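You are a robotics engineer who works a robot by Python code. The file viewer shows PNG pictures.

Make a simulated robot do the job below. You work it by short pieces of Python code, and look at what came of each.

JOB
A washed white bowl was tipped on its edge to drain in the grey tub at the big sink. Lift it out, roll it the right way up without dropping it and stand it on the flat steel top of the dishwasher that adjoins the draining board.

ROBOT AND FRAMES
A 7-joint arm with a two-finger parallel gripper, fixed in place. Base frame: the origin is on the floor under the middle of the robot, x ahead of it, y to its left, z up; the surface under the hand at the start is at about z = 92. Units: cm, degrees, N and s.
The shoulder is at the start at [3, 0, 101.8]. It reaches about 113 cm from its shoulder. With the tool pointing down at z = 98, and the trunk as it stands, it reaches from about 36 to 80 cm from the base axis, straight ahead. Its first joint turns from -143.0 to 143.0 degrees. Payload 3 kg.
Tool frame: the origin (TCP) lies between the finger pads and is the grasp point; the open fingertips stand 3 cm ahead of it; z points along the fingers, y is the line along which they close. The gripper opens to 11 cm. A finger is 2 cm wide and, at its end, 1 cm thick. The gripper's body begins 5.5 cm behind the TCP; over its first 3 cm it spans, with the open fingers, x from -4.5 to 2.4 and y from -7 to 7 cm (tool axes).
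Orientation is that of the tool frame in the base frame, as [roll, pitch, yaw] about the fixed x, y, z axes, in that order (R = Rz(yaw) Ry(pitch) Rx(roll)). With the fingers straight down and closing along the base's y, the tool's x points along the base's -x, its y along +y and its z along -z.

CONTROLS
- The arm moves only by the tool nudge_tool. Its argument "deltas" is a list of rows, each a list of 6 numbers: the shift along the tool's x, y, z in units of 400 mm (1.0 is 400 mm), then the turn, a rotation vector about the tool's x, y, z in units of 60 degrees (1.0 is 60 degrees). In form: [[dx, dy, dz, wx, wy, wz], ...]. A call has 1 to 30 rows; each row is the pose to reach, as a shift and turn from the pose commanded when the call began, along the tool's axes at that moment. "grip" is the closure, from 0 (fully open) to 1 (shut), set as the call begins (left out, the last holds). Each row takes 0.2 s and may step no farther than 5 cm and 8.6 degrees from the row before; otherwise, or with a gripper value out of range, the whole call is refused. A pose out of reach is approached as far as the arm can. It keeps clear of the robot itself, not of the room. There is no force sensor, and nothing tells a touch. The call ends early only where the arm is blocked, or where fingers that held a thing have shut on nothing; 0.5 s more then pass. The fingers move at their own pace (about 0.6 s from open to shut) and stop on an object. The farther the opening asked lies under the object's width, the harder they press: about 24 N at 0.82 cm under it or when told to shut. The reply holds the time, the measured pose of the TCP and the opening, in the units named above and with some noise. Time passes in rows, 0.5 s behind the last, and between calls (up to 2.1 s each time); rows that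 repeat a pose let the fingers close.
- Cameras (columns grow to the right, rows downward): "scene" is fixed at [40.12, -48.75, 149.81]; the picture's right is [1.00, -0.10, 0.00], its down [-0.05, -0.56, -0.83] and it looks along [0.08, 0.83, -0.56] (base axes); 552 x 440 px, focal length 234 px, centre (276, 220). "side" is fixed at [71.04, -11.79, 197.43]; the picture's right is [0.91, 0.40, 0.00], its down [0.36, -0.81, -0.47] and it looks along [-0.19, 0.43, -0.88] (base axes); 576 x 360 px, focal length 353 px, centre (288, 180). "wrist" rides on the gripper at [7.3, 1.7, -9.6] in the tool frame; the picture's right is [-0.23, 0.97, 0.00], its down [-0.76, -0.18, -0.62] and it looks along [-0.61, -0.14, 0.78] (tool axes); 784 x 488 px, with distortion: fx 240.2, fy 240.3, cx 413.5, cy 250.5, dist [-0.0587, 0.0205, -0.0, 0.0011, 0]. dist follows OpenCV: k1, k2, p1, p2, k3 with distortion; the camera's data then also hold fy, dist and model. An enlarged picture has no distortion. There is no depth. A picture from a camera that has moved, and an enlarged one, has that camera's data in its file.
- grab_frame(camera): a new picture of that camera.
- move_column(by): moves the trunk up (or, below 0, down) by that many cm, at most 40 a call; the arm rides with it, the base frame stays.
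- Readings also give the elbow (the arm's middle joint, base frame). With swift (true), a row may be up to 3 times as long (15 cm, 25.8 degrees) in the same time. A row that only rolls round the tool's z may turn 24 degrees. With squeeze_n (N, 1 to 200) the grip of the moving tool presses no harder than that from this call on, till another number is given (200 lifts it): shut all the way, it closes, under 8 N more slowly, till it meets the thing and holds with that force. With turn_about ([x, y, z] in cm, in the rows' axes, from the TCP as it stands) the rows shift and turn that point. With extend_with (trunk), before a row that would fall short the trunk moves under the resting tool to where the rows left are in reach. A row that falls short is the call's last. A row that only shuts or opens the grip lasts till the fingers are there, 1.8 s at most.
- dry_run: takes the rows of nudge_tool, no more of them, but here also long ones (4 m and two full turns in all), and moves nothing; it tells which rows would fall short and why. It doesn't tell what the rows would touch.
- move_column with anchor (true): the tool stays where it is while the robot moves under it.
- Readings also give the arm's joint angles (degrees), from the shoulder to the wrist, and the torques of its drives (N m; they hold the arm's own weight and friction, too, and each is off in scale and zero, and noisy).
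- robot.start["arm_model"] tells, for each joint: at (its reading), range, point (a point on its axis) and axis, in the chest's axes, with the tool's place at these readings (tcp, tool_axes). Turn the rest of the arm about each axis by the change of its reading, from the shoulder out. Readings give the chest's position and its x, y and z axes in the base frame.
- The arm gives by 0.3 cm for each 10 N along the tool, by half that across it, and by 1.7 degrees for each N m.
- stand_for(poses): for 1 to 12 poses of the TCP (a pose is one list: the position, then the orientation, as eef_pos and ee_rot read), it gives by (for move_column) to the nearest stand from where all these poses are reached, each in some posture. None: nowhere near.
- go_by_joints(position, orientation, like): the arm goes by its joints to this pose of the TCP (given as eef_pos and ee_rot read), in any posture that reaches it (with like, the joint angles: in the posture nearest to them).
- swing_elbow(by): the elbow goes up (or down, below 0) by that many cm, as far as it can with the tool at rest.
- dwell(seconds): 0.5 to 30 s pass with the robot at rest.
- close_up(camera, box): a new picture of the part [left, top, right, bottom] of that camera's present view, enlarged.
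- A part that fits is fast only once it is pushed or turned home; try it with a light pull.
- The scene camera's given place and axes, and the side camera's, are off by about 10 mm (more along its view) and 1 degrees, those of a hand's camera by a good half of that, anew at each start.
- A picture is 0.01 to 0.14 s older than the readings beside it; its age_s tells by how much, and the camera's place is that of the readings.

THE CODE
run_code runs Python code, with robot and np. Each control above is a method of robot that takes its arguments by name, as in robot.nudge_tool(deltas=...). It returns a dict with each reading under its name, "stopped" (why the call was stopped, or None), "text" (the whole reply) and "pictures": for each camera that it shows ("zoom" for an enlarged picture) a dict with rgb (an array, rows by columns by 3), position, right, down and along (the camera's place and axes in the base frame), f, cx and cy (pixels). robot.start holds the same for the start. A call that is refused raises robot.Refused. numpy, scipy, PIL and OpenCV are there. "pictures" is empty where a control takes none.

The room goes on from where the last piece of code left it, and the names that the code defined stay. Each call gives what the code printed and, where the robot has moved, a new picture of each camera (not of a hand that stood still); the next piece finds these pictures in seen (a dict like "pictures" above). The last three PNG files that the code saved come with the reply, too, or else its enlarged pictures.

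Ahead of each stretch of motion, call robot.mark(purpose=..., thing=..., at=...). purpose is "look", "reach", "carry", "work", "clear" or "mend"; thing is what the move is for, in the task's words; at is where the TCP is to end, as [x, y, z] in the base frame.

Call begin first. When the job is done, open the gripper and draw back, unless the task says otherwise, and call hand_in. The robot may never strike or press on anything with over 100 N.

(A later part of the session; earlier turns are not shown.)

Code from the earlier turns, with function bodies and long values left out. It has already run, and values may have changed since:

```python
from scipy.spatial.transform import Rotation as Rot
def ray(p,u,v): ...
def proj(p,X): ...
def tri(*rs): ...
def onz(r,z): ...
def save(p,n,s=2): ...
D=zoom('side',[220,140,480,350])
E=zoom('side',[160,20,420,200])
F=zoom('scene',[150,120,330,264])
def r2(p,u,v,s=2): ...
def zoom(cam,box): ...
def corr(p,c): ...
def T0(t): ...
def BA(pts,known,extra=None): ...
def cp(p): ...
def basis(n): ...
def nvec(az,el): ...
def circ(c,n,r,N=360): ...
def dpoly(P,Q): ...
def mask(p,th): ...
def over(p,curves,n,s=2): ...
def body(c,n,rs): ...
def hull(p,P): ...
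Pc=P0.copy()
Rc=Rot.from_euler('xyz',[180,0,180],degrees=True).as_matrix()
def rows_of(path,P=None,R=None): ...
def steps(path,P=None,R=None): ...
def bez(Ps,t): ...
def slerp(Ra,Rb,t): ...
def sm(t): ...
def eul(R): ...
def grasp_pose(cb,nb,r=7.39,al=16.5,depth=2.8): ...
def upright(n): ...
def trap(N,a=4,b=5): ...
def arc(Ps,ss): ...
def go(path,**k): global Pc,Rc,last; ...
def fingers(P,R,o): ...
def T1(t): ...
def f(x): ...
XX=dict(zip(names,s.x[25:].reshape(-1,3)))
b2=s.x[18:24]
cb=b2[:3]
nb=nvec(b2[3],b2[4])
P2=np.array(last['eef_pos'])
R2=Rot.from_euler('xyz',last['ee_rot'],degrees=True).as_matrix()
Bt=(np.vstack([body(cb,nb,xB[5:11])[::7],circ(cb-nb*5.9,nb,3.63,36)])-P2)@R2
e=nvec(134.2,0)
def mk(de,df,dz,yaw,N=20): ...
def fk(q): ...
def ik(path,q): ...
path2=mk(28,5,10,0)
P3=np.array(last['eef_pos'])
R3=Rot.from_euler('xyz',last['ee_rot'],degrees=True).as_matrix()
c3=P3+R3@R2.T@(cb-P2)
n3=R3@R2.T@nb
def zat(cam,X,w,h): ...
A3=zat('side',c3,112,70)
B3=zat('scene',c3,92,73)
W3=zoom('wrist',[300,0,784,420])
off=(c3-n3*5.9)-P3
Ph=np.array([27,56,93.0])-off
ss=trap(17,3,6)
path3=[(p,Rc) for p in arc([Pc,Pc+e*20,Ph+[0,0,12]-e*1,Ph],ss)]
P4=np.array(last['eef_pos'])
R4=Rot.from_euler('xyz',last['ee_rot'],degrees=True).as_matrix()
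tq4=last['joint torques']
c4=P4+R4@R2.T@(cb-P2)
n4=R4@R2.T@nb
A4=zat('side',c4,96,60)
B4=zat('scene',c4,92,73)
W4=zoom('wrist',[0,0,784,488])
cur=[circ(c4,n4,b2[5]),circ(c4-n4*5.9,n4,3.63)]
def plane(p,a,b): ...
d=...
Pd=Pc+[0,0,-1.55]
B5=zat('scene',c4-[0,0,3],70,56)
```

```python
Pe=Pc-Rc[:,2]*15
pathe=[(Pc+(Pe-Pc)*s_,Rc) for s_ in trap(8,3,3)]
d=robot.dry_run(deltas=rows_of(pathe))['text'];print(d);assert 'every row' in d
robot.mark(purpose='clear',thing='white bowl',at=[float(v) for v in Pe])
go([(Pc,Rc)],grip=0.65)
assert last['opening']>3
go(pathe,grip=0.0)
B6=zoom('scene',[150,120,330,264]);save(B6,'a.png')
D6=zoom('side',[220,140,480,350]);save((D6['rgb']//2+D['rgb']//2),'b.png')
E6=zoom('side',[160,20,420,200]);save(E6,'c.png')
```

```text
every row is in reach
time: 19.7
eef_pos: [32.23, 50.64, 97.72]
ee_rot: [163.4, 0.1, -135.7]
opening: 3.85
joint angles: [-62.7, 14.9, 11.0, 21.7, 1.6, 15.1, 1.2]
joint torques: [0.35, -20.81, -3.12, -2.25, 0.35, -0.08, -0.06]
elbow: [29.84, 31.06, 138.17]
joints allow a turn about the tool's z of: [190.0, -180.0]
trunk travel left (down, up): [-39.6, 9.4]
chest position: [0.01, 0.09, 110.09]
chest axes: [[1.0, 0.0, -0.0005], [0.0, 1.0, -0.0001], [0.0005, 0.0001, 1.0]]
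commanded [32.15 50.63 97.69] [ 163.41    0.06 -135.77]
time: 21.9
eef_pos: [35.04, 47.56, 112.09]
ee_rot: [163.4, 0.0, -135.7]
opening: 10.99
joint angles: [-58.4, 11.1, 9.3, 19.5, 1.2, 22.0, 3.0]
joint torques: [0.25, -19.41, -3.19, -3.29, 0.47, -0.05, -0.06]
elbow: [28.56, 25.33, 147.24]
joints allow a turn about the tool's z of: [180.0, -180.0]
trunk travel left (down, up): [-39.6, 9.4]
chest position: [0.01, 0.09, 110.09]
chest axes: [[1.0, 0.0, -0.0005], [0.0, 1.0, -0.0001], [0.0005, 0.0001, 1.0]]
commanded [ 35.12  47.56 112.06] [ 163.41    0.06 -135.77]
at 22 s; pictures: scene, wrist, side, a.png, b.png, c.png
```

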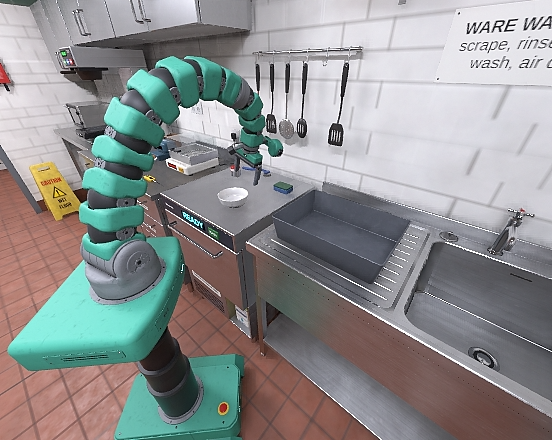

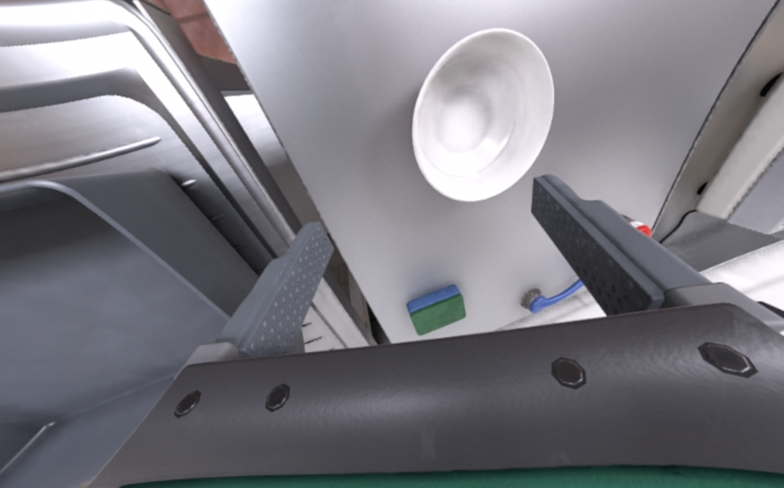

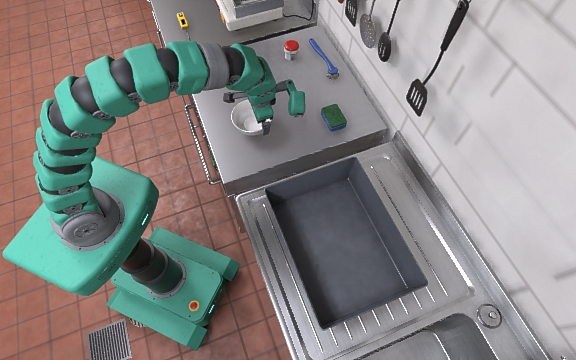

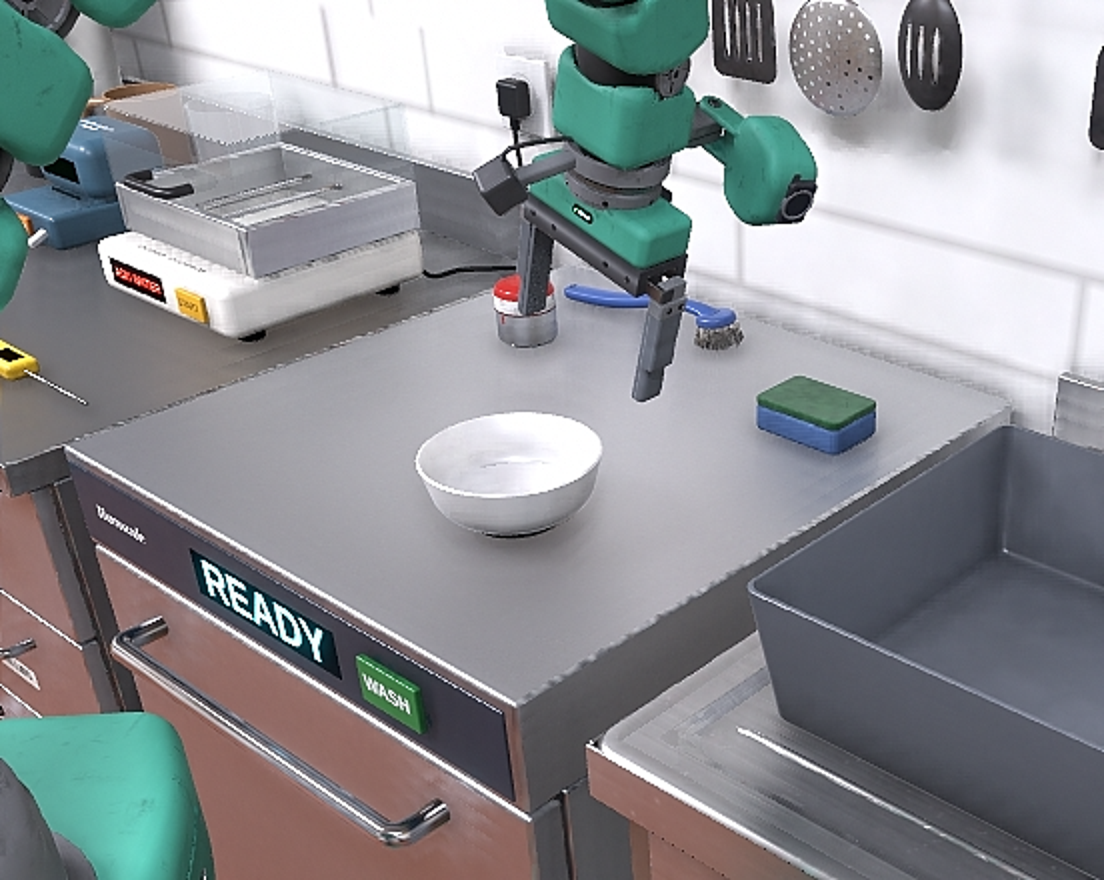

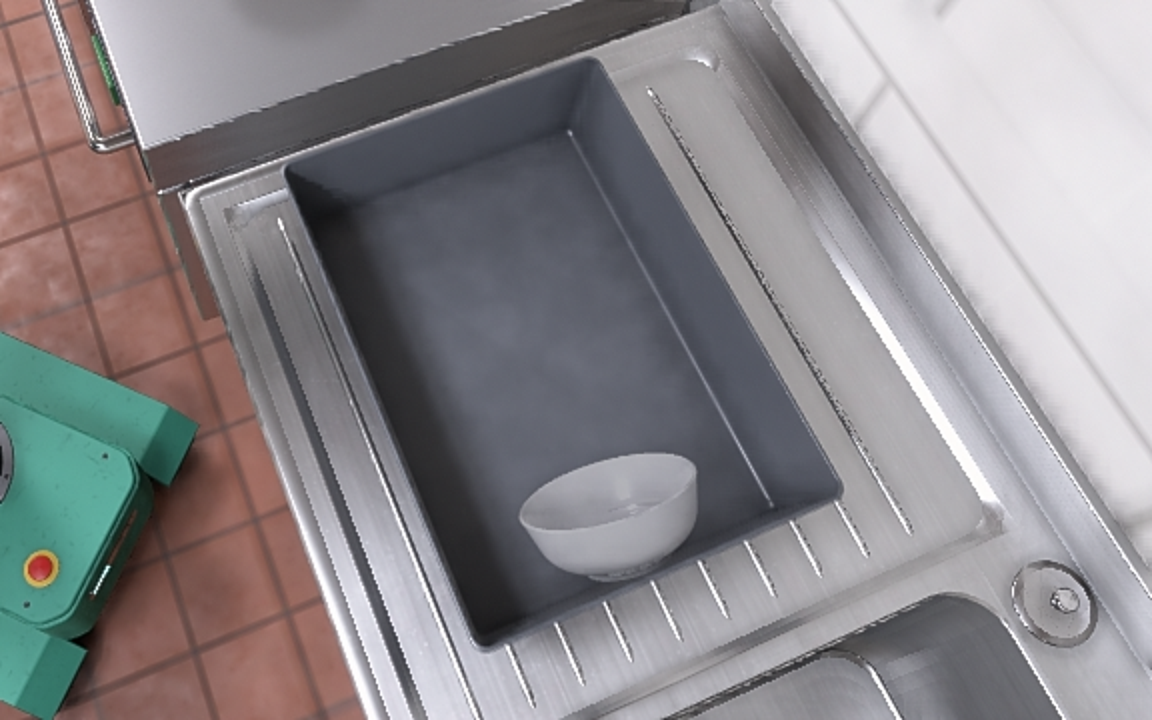

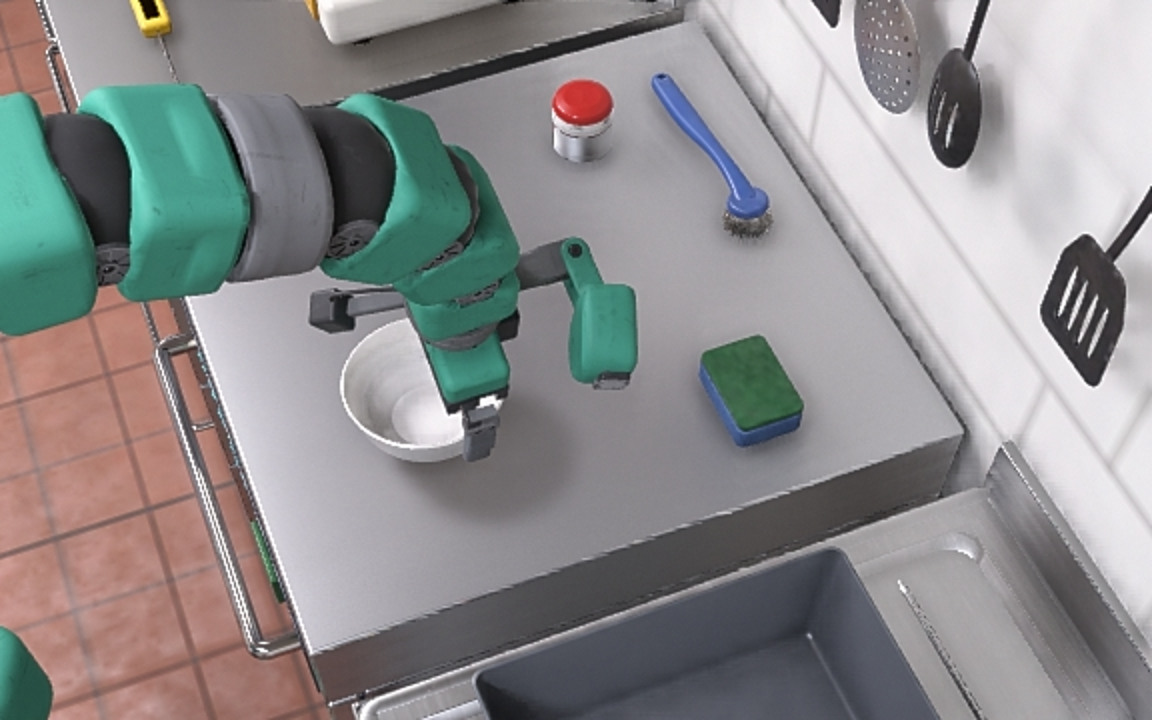

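Request:
hand_in()

```text
Handed in.
```

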